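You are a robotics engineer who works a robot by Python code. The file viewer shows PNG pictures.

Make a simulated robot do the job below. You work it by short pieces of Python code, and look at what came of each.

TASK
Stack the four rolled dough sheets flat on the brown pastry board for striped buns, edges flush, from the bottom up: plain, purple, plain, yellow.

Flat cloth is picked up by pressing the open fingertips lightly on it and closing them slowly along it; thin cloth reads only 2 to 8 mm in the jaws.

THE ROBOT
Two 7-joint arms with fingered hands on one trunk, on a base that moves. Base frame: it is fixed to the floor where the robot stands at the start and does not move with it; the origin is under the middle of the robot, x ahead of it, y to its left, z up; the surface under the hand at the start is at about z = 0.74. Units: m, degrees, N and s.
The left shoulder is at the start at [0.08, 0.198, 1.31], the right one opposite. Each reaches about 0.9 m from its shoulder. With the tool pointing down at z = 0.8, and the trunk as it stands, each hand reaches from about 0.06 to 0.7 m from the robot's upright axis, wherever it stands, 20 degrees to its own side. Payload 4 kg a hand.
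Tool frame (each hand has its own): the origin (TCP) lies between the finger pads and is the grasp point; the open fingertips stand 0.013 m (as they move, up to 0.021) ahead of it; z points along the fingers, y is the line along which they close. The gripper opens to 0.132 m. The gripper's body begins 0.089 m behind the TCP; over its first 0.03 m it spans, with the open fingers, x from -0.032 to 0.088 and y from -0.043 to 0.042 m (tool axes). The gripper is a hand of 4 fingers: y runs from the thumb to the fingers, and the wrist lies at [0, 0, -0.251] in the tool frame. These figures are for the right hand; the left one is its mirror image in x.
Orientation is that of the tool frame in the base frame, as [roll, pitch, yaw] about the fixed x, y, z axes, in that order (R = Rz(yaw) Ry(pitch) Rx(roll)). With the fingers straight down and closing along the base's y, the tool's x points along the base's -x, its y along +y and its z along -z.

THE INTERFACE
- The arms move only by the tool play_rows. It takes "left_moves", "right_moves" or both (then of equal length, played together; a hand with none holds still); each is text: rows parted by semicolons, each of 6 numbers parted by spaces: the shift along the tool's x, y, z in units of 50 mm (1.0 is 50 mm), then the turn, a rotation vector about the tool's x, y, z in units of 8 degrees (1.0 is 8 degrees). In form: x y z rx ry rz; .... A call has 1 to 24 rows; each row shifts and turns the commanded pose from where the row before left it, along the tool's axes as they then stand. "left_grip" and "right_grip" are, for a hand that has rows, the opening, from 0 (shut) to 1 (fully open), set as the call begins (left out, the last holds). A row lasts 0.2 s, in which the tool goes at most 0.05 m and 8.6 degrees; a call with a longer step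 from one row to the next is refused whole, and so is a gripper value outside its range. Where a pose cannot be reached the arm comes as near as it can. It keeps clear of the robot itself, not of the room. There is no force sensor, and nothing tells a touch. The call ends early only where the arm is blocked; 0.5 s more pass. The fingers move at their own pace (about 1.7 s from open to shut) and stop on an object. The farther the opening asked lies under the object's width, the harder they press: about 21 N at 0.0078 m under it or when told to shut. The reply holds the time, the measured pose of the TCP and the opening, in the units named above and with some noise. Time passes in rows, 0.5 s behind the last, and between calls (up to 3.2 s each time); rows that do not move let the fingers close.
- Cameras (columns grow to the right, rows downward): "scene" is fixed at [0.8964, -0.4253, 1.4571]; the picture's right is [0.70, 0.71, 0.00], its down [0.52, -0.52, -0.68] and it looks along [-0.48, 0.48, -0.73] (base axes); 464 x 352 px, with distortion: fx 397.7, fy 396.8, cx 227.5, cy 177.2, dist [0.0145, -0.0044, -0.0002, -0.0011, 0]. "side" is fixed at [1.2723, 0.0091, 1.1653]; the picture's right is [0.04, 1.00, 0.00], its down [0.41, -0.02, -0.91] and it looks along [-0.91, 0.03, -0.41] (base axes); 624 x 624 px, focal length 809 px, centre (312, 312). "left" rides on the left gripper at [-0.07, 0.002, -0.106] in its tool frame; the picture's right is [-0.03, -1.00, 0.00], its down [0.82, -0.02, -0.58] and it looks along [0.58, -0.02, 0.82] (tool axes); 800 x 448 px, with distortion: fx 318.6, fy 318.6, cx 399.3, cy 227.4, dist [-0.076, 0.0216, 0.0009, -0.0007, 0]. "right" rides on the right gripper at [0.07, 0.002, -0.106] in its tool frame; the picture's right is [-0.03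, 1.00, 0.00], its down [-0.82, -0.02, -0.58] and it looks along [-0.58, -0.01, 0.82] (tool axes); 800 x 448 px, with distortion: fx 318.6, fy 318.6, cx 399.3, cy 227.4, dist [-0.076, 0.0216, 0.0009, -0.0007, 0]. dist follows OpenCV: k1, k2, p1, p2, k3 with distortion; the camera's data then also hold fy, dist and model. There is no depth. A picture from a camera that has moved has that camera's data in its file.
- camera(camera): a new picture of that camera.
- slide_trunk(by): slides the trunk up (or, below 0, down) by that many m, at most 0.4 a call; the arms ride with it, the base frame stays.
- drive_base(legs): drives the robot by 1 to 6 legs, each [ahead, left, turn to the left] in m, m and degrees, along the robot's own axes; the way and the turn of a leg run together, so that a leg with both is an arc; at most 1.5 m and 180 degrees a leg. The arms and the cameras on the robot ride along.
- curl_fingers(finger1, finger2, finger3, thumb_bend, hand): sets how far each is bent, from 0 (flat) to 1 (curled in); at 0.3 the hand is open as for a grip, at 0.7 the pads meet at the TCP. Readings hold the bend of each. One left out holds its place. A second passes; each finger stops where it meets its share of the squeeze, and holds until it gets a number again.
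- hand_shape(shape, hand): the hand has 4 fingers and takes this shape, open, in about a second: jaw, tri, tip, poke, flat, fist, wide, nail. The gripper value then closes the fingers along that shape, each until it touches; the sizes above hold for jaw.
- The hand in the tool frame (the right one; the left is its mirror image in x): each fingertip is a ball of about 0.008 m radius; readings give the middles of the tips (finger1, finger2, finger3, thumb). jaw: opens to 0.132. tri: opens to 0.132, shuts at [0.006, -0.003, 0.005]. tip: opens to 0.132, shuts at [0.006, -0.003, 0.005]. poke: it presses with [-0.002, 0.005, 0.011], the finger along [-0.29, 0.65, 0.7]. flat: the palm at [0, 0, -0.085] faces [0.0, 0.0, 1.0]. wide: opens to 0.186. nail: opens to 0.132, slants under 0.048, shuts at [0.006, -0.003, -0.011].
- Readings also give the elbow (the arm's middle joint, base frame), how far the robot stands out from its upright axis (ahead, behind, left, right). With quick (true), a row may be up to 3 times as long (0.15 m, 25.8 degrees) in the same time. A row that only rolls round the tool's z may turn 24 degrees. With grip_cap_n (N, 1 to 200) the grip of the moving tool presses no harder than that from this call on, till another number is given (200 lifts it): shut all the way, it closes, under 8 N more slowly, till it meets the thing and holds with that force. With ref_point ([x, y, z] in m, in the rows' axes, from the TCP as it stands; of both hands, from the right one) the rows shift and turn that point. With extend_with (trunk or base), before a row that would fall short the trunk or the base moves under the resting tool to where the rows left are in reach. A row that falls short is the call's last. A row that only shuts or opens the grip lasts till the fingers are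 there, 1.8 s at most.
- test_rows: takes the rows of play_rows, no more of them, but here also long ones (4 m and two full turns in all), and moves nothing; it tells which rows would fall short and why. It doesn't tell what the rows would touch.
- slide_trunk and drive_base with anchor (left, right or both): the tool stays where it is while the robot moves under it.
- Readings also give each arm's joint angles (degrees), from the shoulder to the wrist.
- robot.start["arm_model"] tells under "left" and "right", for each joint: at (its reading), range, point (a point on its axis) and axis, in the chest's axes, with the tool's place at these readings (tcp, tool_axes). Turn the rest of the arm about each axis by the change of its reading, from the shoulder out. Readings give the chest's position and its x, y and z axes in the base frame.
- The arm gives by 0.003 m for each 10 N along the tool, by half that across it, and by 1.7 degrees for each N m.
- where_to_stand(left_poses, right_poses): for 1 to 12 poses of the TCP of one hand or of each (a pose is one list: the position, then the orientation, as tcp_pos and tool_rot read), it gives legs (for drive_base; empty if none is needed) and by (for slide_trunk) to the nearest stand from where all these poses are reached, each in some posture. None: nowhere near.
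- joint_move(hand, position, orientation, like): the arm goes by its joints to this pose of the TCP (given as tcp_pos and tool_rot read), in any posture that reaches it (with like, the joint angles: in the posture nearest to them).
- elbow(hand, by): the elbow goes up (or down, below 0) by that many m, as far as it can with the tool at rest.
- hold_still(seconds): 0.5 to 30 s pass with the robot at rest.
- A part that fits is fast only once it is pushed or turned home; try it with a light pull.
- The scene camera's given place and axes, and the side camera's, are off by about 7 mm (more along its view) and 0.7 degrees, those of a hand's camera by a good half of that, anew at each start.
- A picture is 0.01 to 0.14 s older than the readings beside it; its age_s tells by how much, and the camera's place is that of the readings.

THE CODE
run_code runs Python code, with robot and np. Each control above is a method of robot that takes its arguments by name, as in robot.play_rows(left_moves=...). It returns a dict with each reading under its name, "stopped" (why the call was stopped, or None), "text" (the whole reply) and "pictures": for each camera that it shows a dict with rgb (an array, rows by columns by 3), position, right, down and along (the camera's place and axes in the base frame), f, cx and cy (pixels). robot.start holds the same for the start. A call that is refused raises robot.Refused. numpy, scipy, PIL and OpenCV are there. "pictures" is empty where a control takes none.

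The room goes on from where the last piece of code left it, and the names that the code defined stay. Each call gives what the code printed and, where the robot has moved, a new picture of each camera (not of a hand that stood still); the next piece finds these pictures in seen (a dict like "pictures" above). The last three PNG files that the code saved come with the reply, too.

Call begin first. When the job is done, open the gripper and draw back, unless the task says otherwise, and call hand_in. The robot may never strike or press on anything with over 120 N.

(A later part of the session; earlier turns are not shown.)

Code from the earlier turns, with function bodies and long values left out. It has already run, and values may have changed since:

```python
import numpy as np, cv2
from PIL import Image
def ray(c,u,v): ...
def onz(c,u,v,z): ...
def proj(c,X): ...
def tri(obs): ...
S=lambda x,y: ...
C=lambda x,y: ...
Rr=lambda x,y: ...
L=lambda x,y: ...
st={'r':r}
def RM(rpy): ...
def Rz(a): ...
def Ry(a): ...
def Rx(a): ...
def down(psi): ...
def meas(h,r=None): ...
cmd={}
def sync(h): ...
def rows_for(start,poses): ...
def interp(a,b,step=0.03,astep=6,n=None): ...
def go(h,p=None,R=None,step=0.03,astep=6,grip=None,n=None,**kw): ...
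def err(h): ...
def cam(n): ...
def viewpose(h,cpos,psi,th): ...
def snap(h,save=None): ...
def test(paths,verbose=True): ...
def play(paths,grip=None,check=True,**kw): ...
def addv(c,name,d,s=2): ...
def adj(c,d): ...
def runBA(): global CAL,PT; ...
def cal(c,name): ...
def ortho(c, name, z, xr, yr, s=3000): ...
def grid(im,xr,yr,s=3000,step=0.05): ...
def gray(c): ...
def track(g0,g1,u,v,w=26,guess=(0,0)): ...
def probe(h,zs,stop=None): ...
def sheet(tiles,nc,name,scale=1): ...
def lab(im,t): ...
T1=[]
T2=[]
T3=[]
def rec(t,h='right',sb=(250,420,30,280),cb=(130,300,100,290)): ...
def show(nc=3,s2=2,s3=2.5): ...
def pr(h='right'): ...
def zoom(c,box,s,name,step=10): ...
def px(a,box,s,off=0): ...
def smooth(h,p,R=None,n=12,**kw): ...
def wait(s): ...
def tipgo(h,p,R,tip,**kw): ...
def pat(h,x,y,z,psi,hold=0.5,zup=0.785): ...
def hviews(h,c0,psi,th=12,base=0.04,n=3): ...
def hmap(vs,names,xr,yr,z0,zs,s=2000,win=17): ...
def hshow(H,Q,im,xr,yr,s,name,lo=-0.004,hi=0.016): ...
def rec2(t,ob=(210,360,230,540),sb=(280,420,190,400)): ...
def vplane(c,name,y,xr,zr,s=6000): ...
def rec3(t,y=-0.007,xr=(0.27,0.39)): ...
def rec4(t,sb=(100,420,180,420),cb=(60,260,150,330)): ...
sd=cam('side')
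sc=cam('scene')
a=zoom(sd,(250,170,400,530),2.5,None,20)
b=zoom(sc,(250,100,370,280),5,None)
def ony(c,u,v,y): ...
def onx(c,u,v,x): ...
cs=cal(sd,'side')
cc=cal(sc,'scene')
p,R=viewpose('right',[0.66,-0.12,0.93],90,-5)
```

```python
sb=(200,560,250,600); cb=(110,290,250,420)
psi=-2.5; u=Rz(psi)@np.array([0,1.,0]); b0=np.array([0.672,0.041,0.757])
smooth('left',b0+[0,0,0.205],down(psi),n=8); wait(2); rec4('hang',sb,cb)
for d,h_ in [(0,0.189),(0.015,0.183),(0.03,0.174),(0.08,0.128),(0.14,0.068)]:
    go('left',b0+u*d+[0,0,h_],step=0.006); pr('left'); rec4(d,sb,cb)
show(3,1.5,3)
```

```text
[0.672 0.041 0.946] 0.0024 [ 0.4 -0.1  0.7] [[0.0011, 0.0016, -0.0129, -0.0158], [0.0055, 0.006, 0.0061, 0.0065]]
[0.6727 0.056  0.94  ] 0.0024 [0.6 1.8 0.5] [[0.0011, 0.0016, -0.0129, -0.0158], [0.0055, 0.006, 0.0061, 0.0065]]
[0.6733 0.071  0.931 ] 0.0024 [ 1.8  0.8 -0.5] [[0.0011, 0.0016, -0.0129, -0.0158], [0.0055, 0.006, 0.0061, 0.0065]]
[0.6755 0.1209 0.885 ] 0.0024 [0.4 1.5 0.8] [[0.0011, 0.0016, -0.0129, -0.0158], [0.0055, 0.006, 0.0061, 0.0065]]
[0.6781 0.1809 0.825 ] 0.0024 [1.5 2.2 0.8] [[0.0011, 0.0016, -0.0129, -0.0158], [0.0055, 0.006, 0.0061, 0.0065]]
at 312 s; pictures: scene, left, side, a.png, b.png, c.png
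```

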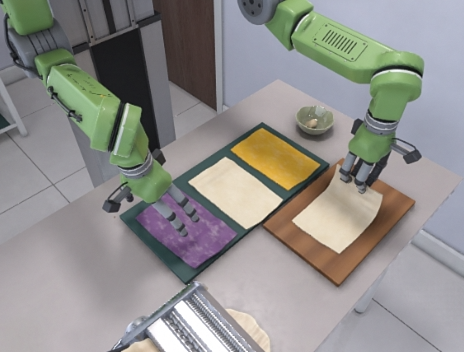

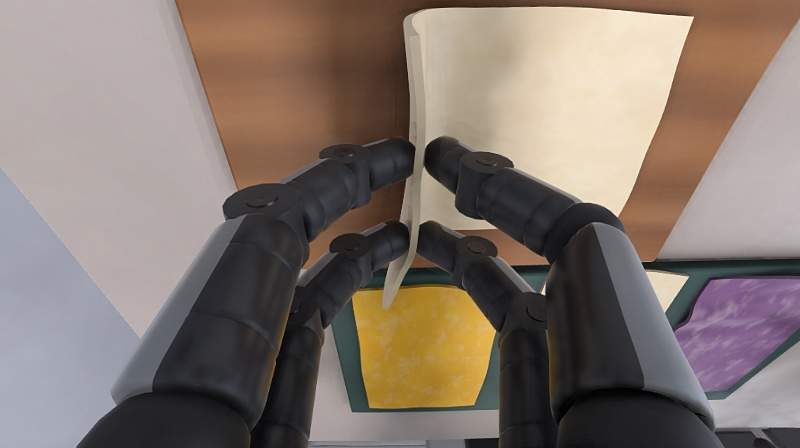

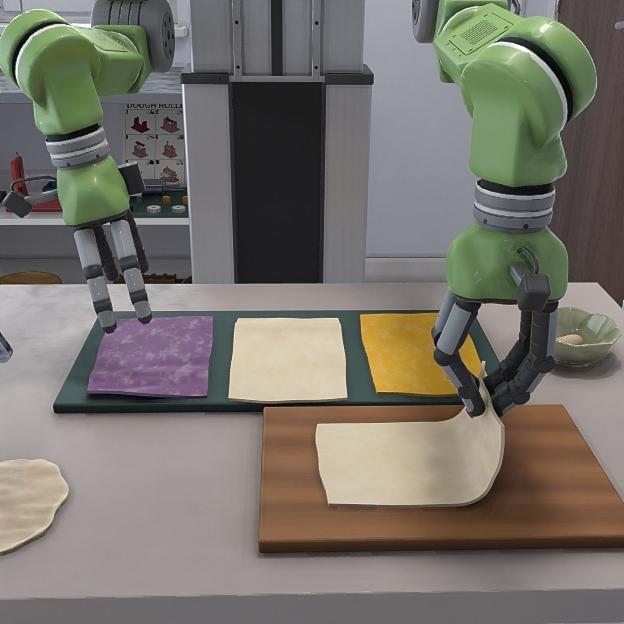

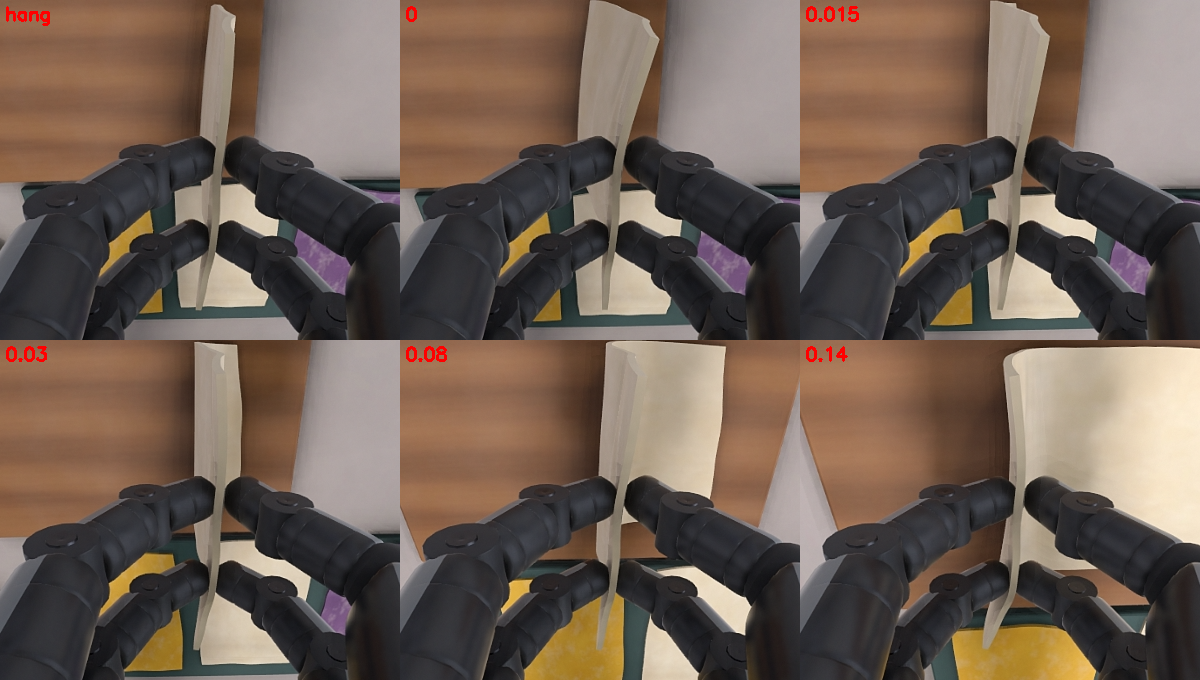

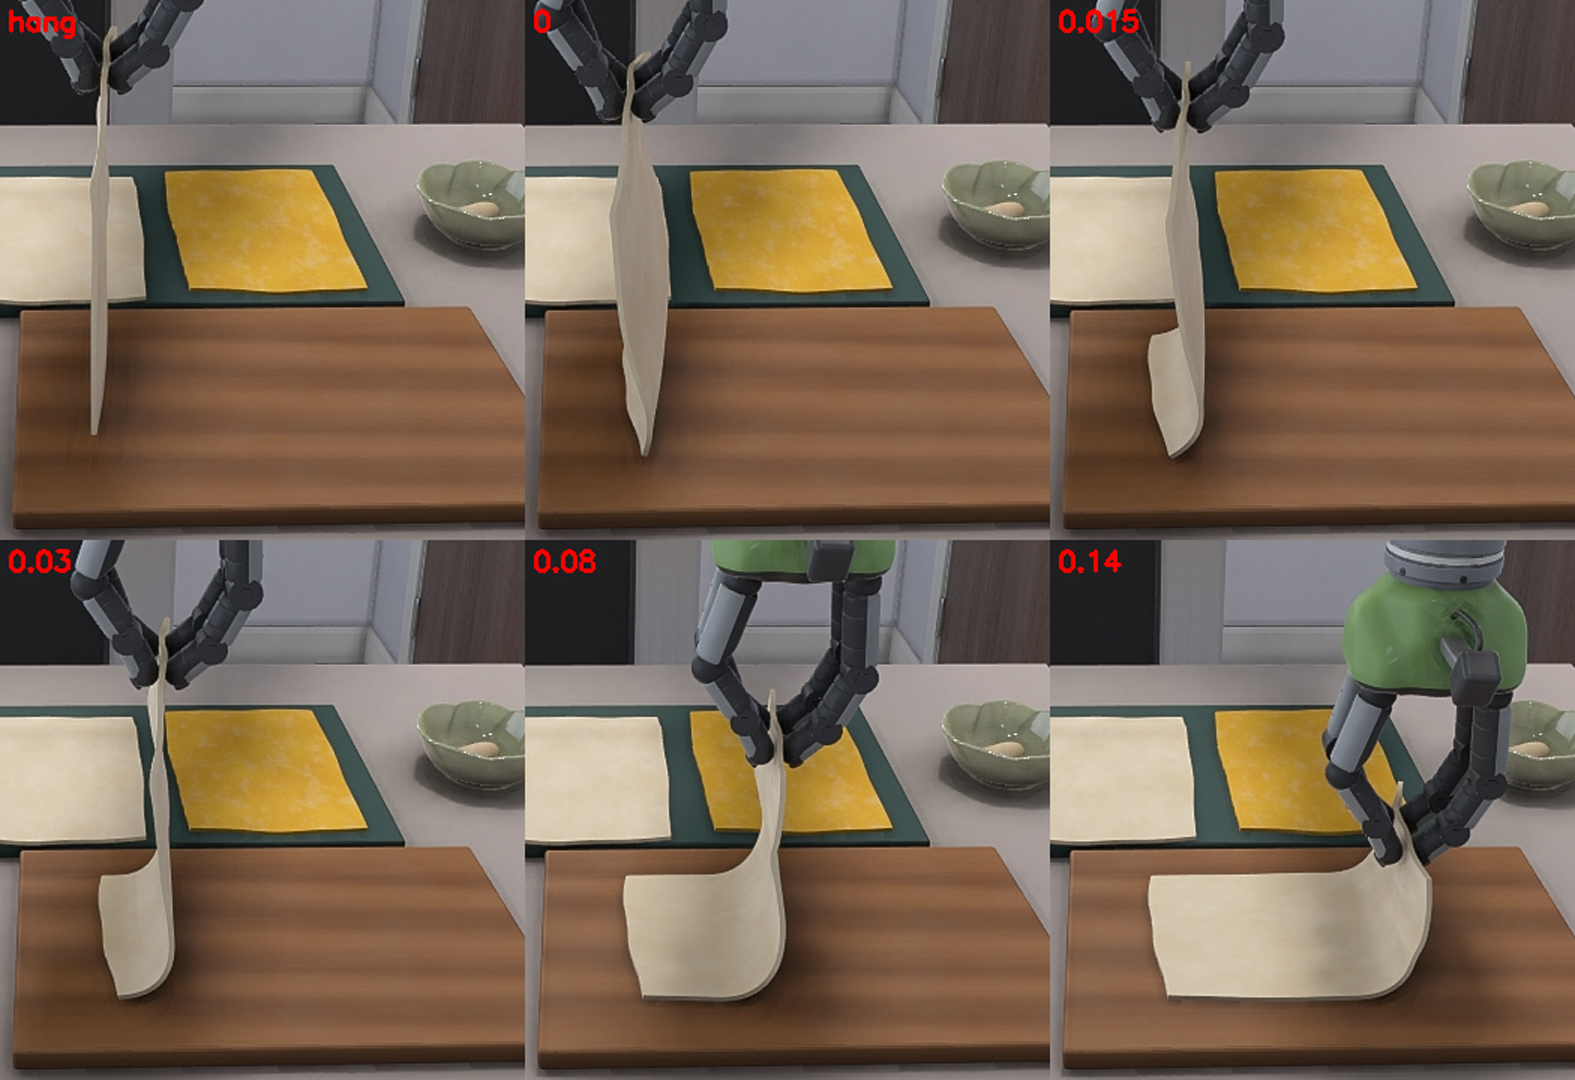

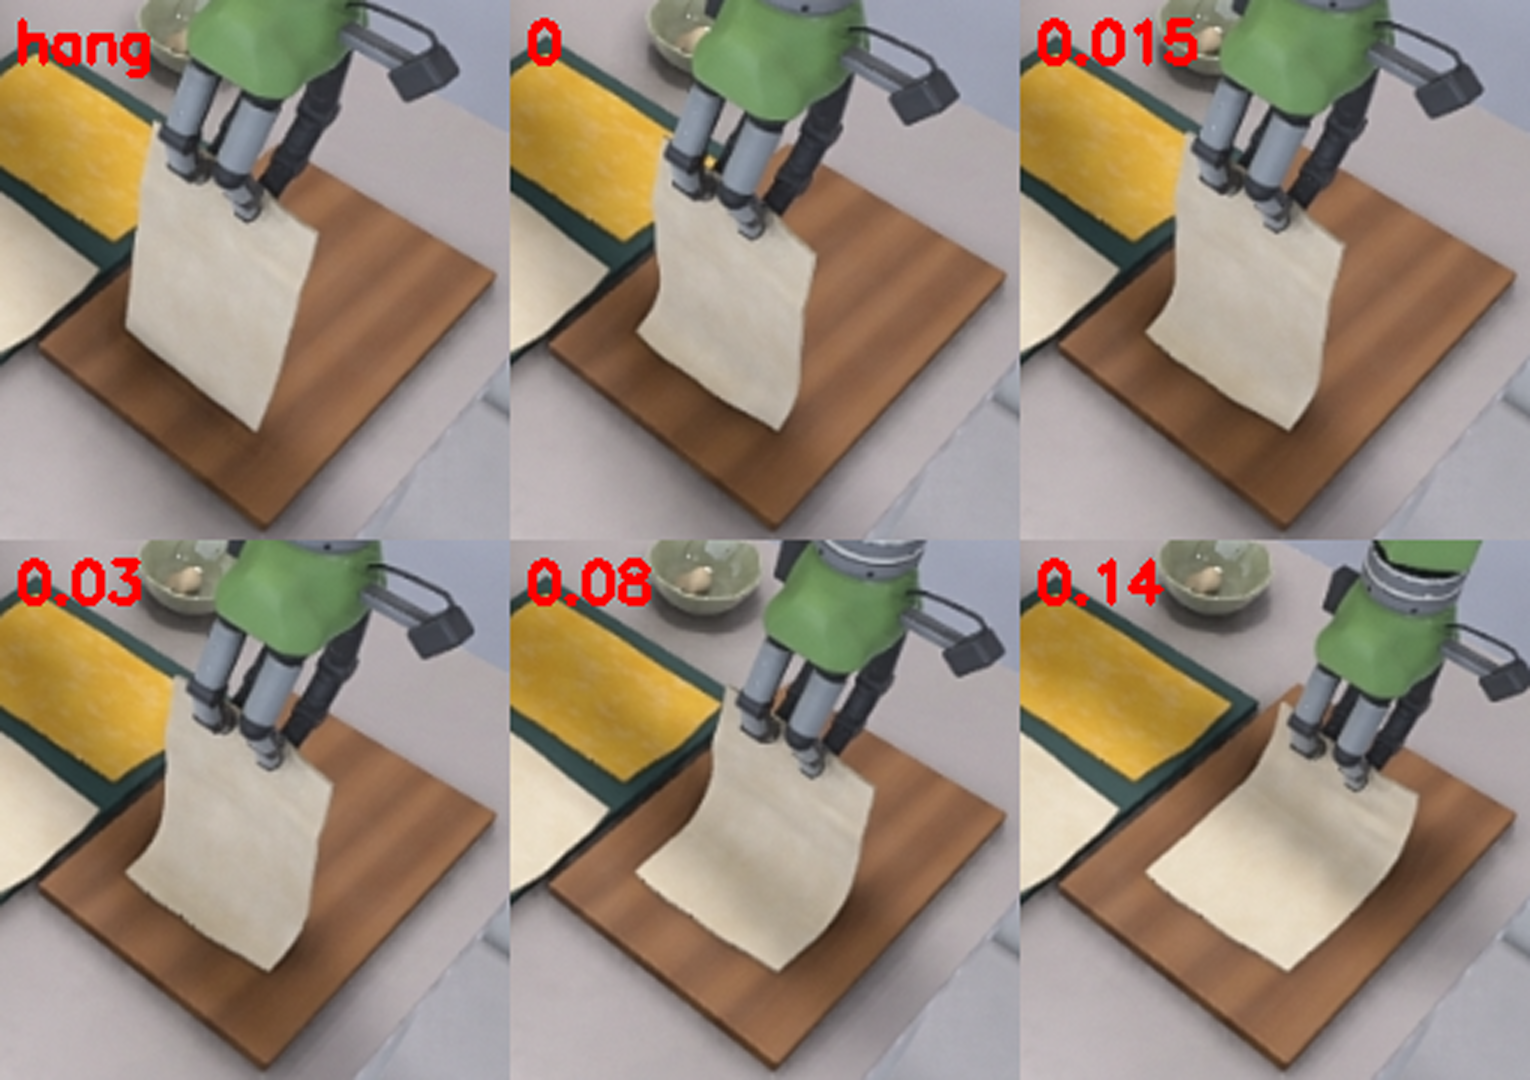

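```python
pin=np.array([0,-0.0065,0.005]); q0=b0-0.0065*u-[0,0,0.005]
sb=(330,560,380,624)
tipgo('left',q0+u*0.168+[0,0,0.040],down(psi)@Rx(10),pin,step=0.006,astep=3); pr('left'); rec4(1,sb,cb)
tipgo('left',q0+u*0.182+[0,0,0.020],down(psi)@Rx(18),pin,step=0.005,astep=3); pr('left'); rec4(2,sb,cb)
r=robot.curl_fingers(finger1=0.55,finger2=0.55,hand='left'); st['r']=r; pr('left'); rec4('open',sb,cb)
show(3,2.2,3)
```

```text
[0.6794 0.2096 0.7958] 0.0024 [3.6 1.7 0.5] [[0.0011, 0.0016, -0.0141, -0.0158], [0.0055, 0.006, 0.0061, 0.0065]]
[0.68   0.2241 0.7747] 0.0024 [ 1.5  3.2 -1. ] [[0.0009, 0.0016, -0.0141, -0.0158], [0.0049, 0.006, 0.0061, 0.0065]]
[0.68   0.2241 0.7747] 0.0046 [ 1.8  2.8 -0.5] [[0.0137, 0.0136, -0.0027, -0.0068], [0.007, 0.0078, 0.002, 0.0021]]
at 318 s; pictures: scene, left, side, a.png, b.png, c.png
```

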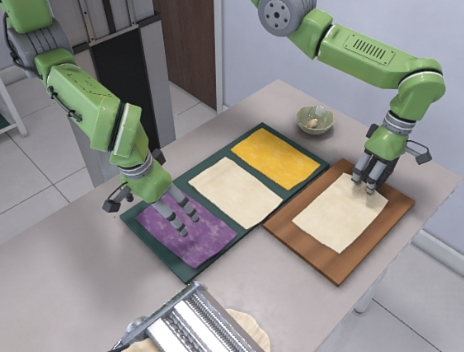

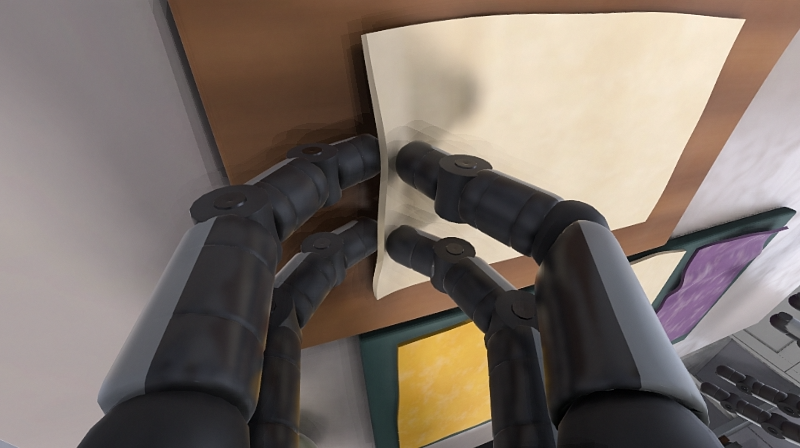

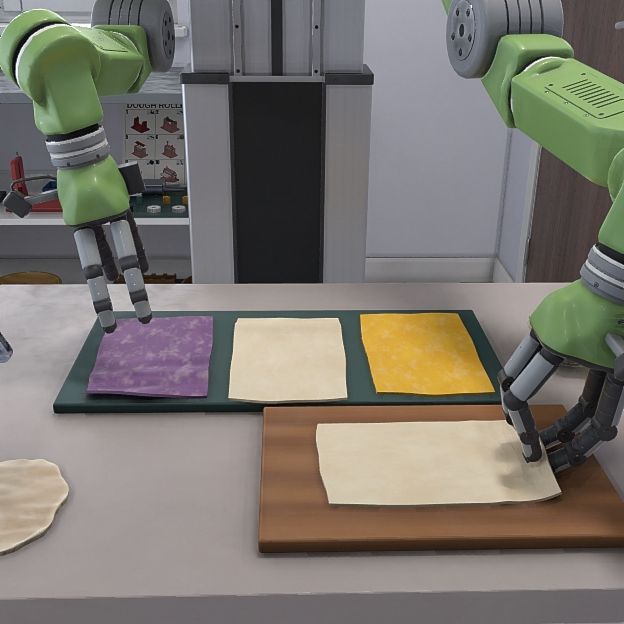

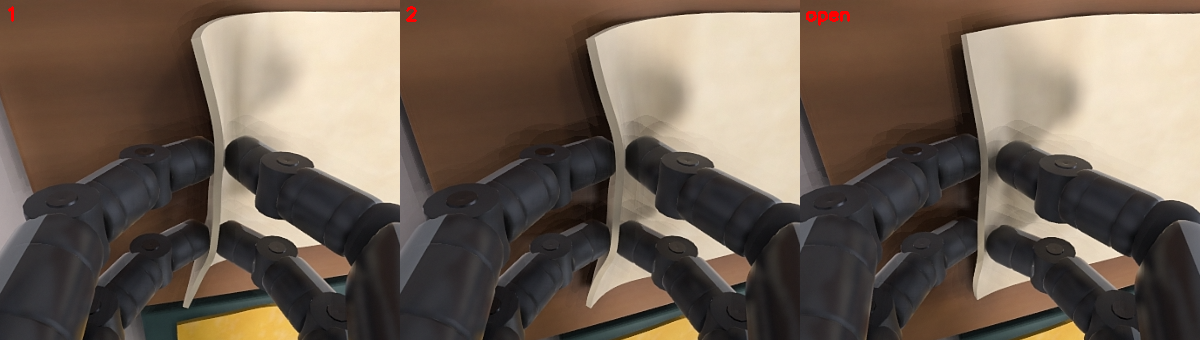

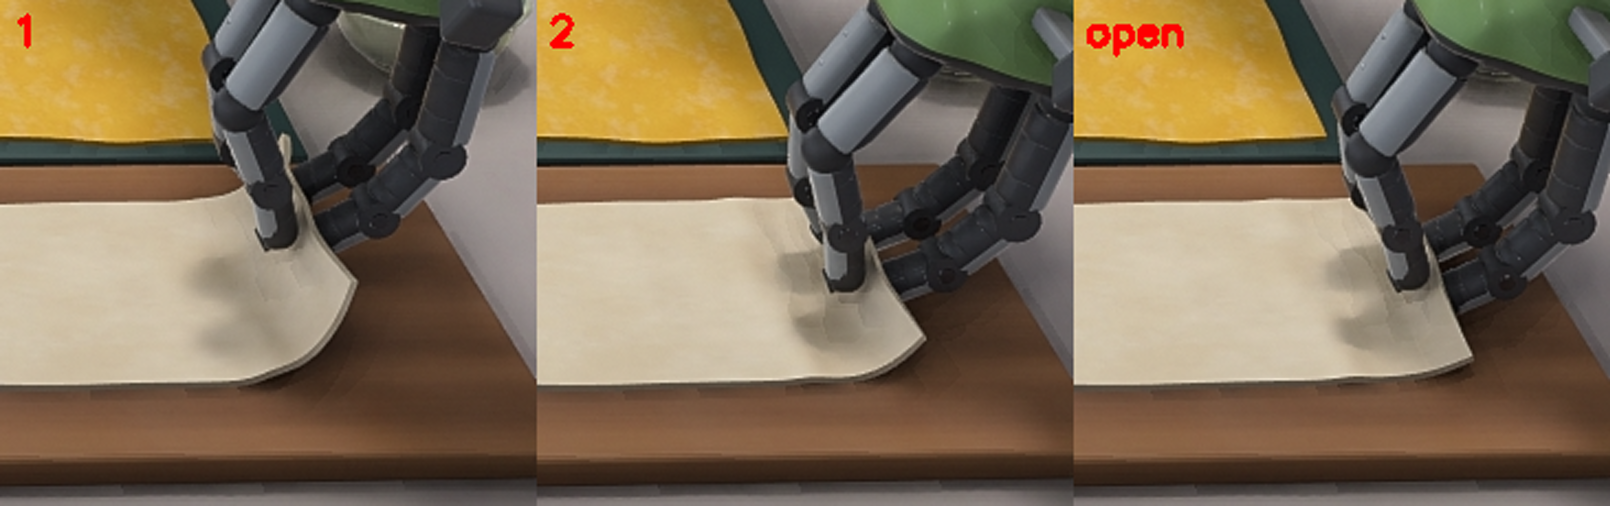

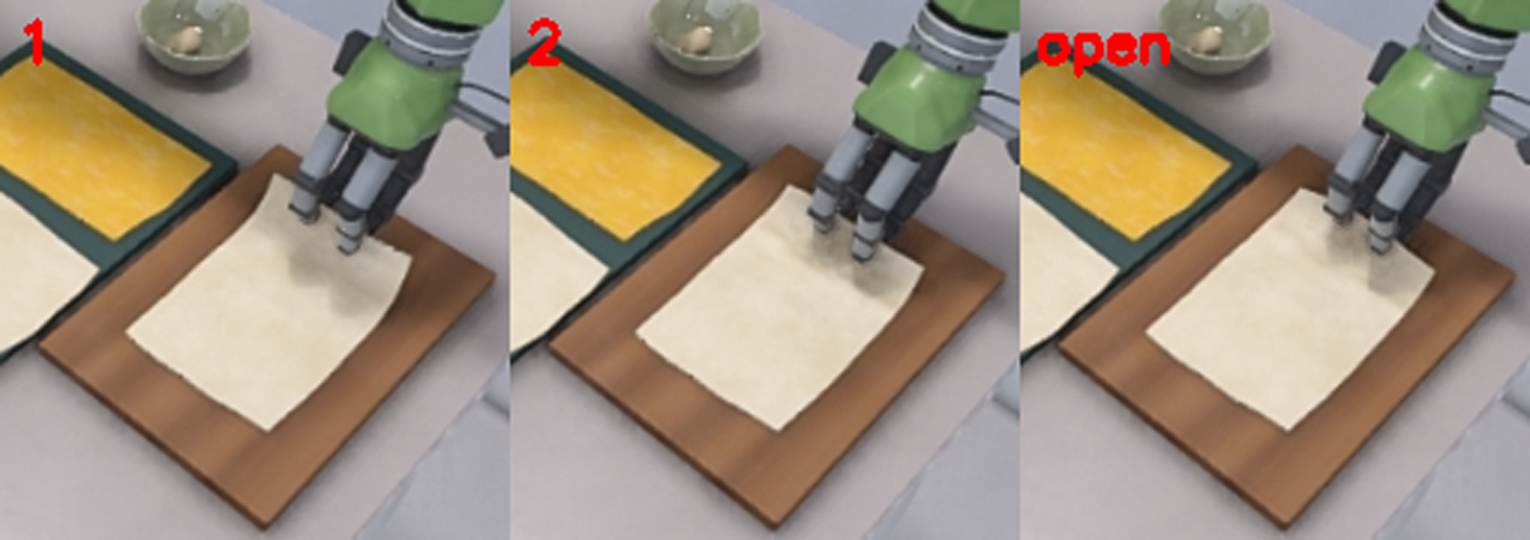

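```python
go('left',[0.680,0.2265,0.7745],down(psi)@Rx(6),n=5)
go('left',[0.680,0.2295,0.7745],grip=0.22,n=3); pr('left'); rec4('open',sb,cb)
go('left',[0.680,0.2295,0.83],down(0),step=0.01); rec4('up',sb,cb)
show(2,3,4)
```

```text
[0.68   0.2295 0.7745] 0.0292 [1.5 2.5 0.6] [[0.0216, 0.0231, -0.0217, -0.0222], [0.0052, 0.0046, 0.0055, 0.0051]]
at 323 s; pictures: scene, left, side, a.png, b.png, c.png
```

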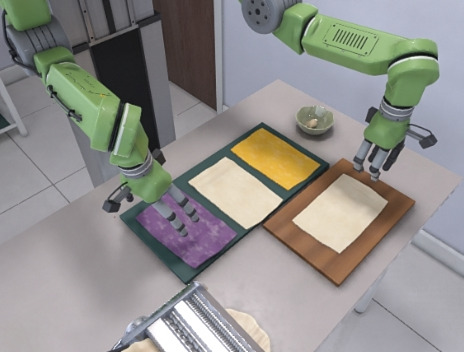

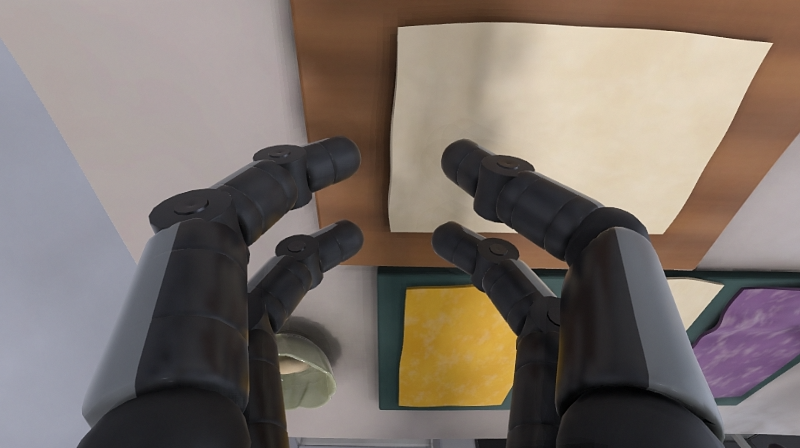

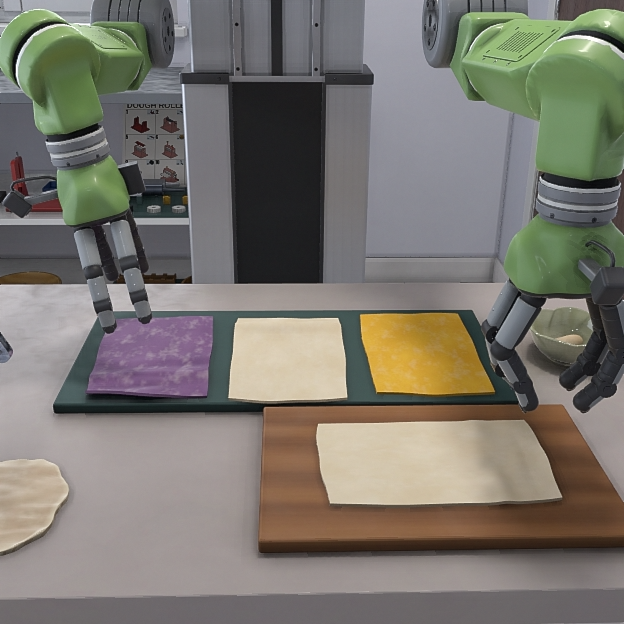

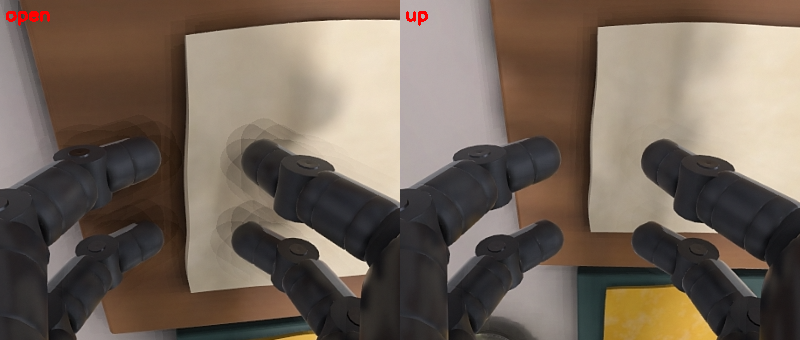

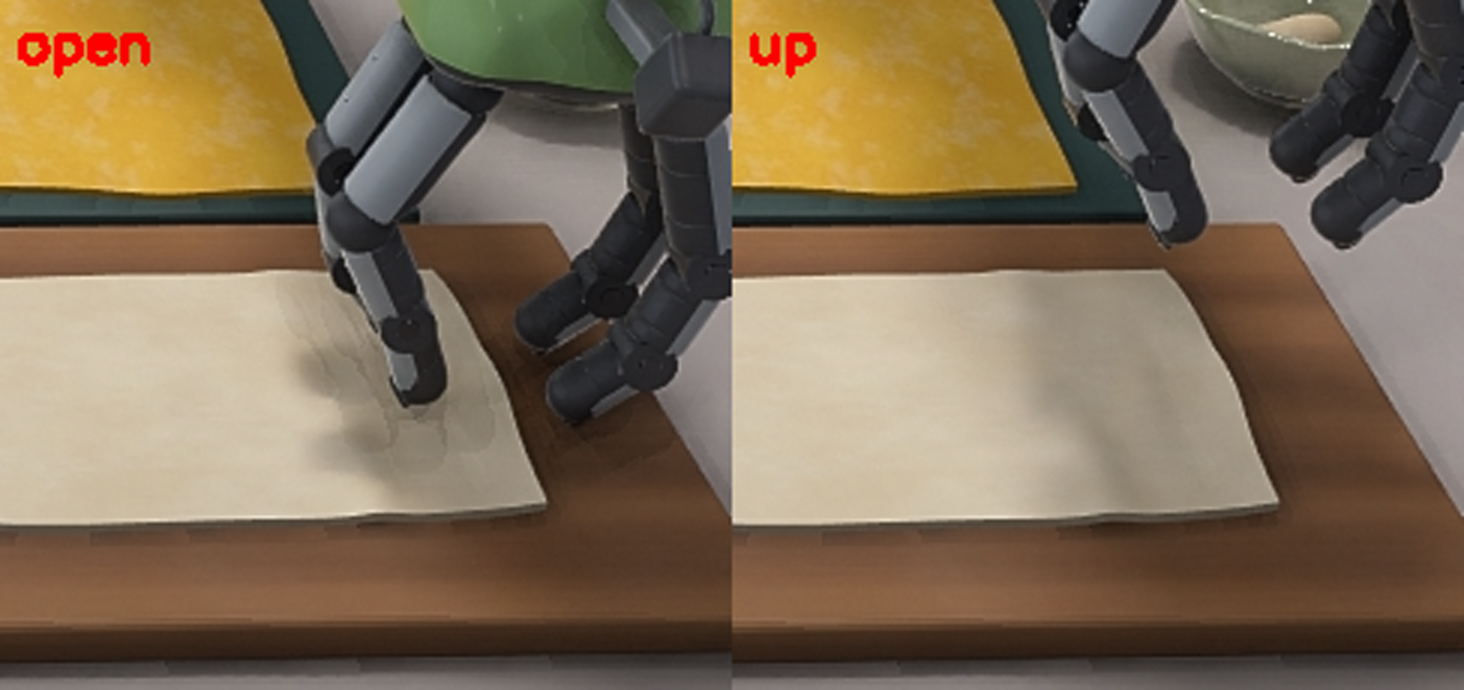

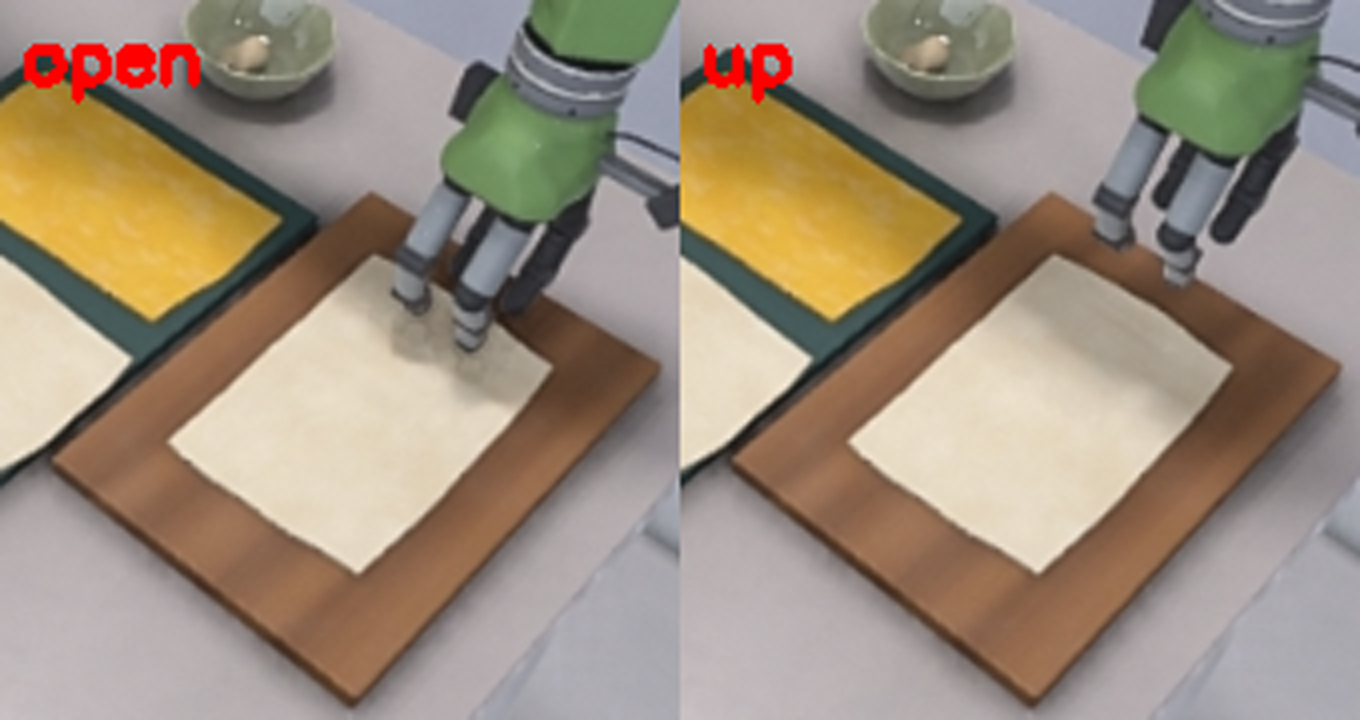

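```python
p,R=viewpose('left',[0.725,0.13,1.0],0,20); print(p)
go('left',p,R,grip=1); wait(1); v1=cam('left'); print(err('left'))
VB=(p,R)
side1=cam('side')
xr,yr=(0.57,0.80),(-0.02,0.30)
sheet([grid(ortho(v1,'left',0.7595,xr,yr,3000),xr,yr,3000),grid(ortho(side1,'side',0.7595,xr,yr,3000),xr,yr,3000)],2,'a.png')
go('right',[0.47,-0.22,0.88],down(90)); go('right',[0.47,-0.32,0.90],down(90))
mv={}
for k,y in [('ye',0.16),('pl',0.012),('pu',-0.135)]:
    p,R=viewpose('left',[0.465,y+0.04,1.0],90,15); go('left',p,R,astep=8); wait(1); mv[k]=cam('left'); print(err('left'))
xr=(0.33,0.59)
sheet([grid(ortho(mv[k],'left',0.7587,xr,(y-0.085,y+0.085),3000),xr,(y-0.085,y+0.085),3000)[:780,:509] for k,y in [('ye',0.16),('pl',0.012),('pu',-0.135)]],3,'b.png')
```

```text
[0.69547565 0.128      0.87645117]
(array([0.2, 0.9, 0.6]), array([ 0.09, -0.  ,  0.03]))
(array([0.9, 0.9, 1.2]), array([ 0.1 , -0.1 , -0.33]))
(array([ 2. , -0.1,  0.4]), array([-0.  , -0.1 , -0.43]))
(array([ 3.1,  1.3, -0.2]), array([-0. , -0. , -0.4]))
at 337 s; pictures: scene, right, left, side, a.png, b.png
```

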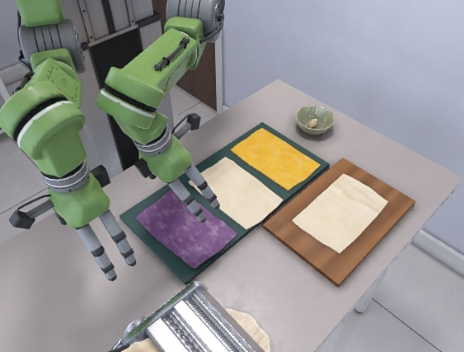

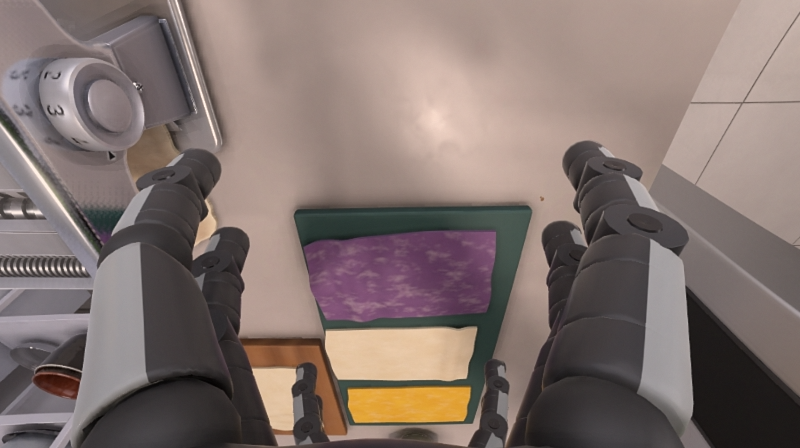

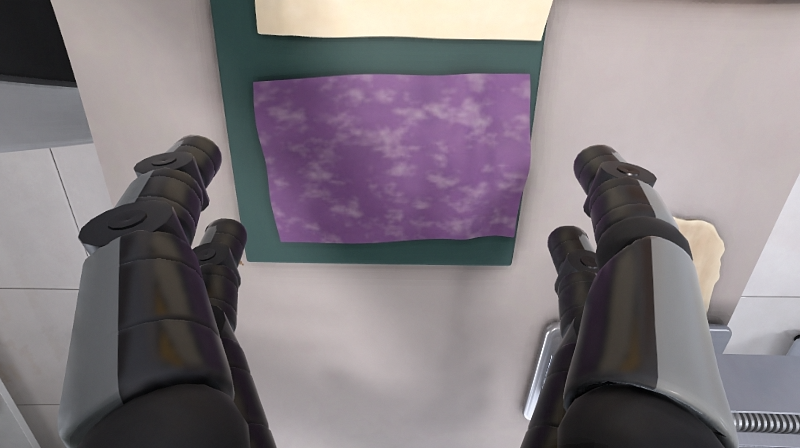

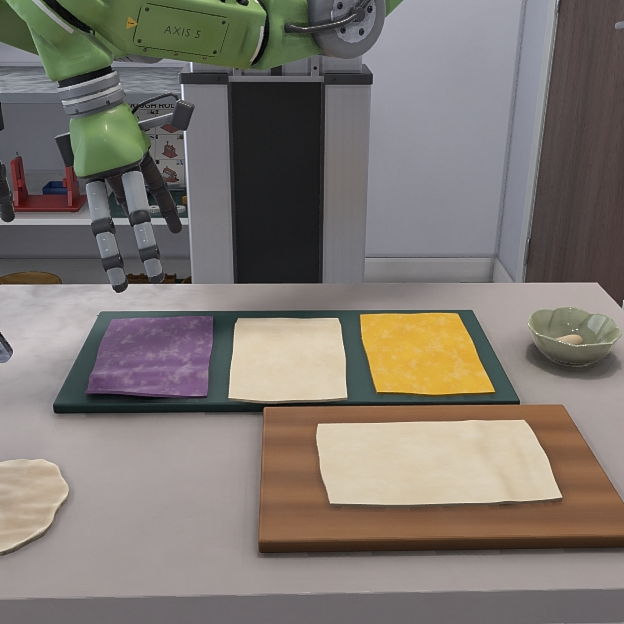

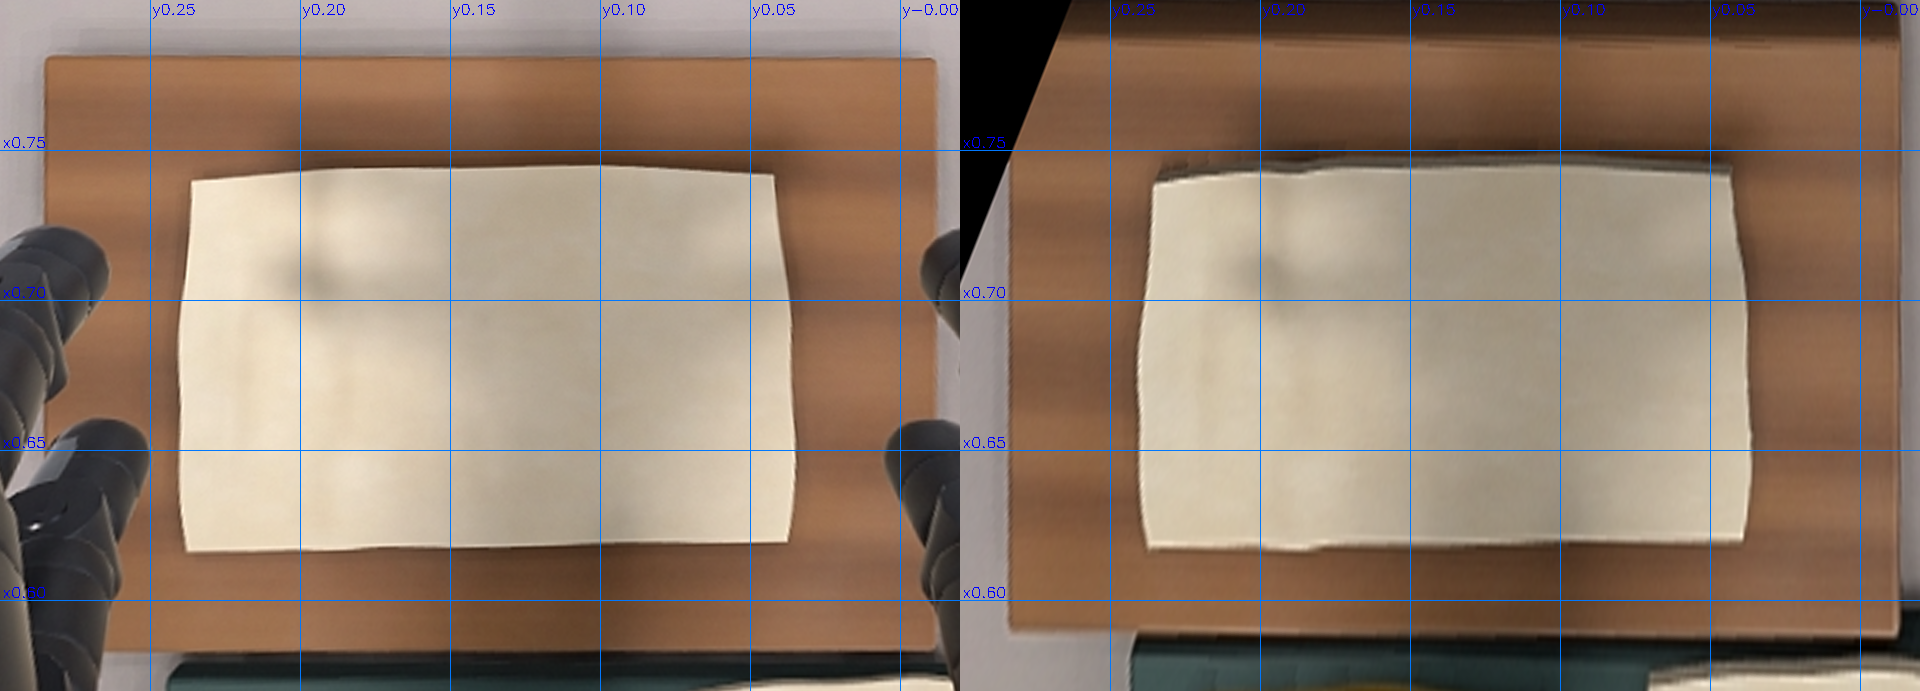

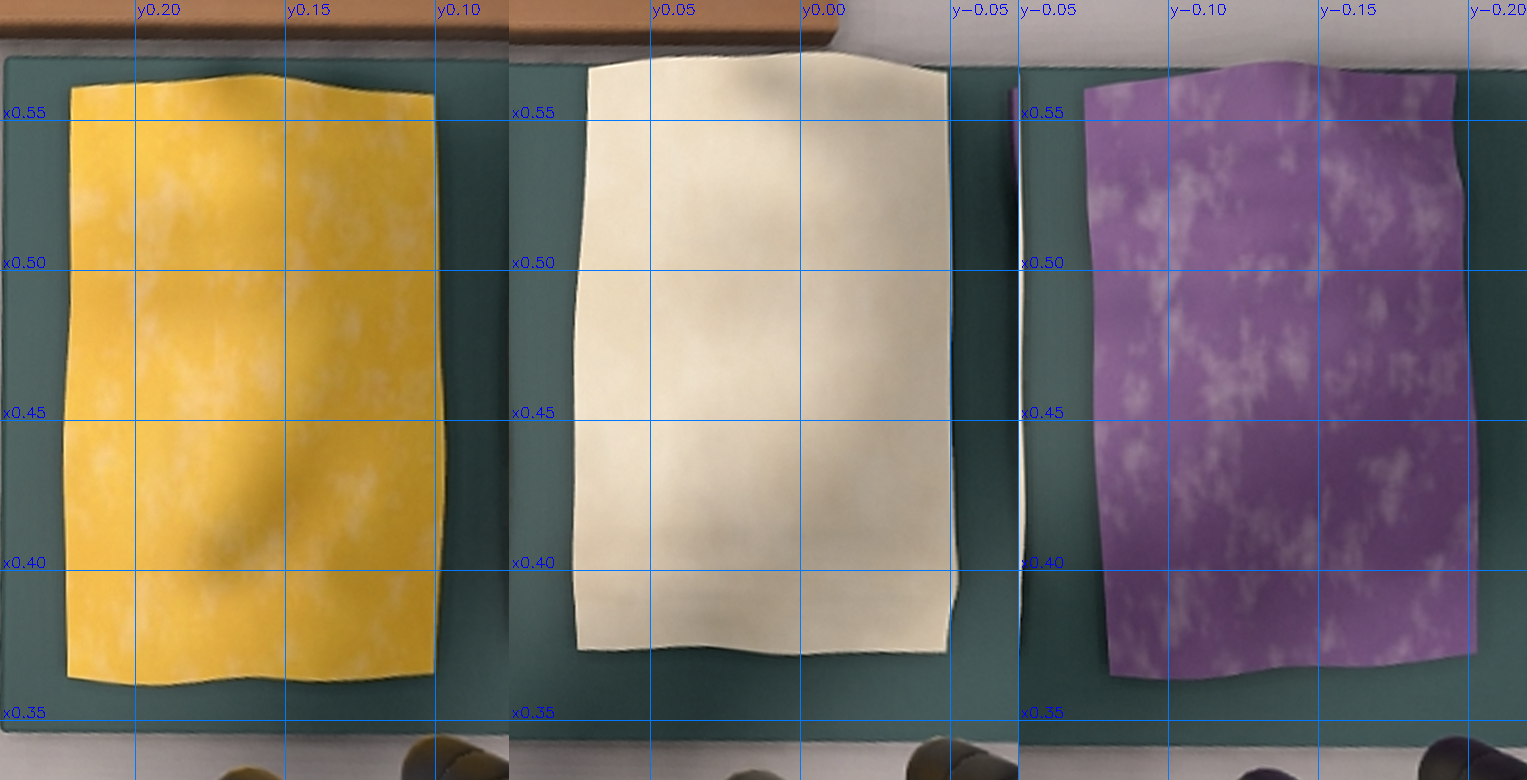

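```python
cmd['left']=(cmd['left'][0]+np.array([.0012,.0007,.0003]),Rz(-0.25)@cmd['left'][1])
try: go('right',[0.44,-0.33,0.90],down(90))
except RuntimeError as e: print(e)
def curl(h='left',**k):
    r=robot.curl_fingers(hand=h,**k); st['r']=r; return r
psi=92.4; tA=np.array([0,0.030,0.005])
Rt=down(psi)@Rx(8)
tipgo('left',[0.540,-0.1335,0.81],Rt,tA,grip=0.335,grip_cap_n=8); wait(0.5)
curl(finger1=0.57,finger2=0.57,finger3=0.57,thumb_bend=0.57); pr('left')
def rec5(t,sb=(330,430,60,240),cb=(215,295,150,260)):
    T1.append(lab(cam('left')['rgb'][0:340,200:600],t)); T2.append(lab(cam('side')['rgb'][sb[0]:sb[1],sb[2]:sb[3]],t)); T3.append(lab(cam('scene')['rgb'][cb[0]:cb[1],cb[2]:cb[3]],t))
tipgo('left',[0.540,-0.1335,0.775],Rt,tA,step=0.008)
tipgo('left',[0.540,-0.1335,0.7628],Rt,tA,step=0.003); pr('left'); rec5('down')
tipgo('left',[0.547,-0.1332,0.7628],Rt,tA,step=0.002); pr('left'); rec5('7')
tipgo('left',[0.554,-0.1329,0.7628],Rt,tA,step=0.002); pr('left'); rec5('14')
show(3,3,4.5)
```

```text
[ 0.569  -0.1323  0.8191] 0.0471 [-0.1 -0.4 -0.3] [[0.0307, 0.0315, -0.0318, -0.0305], [0.0045, 0.0052, 0.0053, 0.0043]]
[ 0.569  -0.1323  0.7719] 0.0473 [0.3 0.8 1. ] [[0.0307, 0.0315, -0.0318, -0.0305], [0.0045, 0.0052, 0.0053, 0.0043]]
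[ 0.576  -0.132   0.7719] 0.0478 [-0.2 -0.2 -0.2] [[0.0318, 0.0318, -0.0318, -0.0305], [0.0048, 0.0047, 0.0053, 0.0043]]
[ 0.583  -0.1317  0.7719] 0.0478 [-0.8  1.7  2.3] [[0.0318, 0.0318, -0.0318, -0.0305], [0.0048, 0.0047, 0.0053, 0.0043]]
at 346 s; pictures: scene, right, left, side, a.png, b.png, c.png
```

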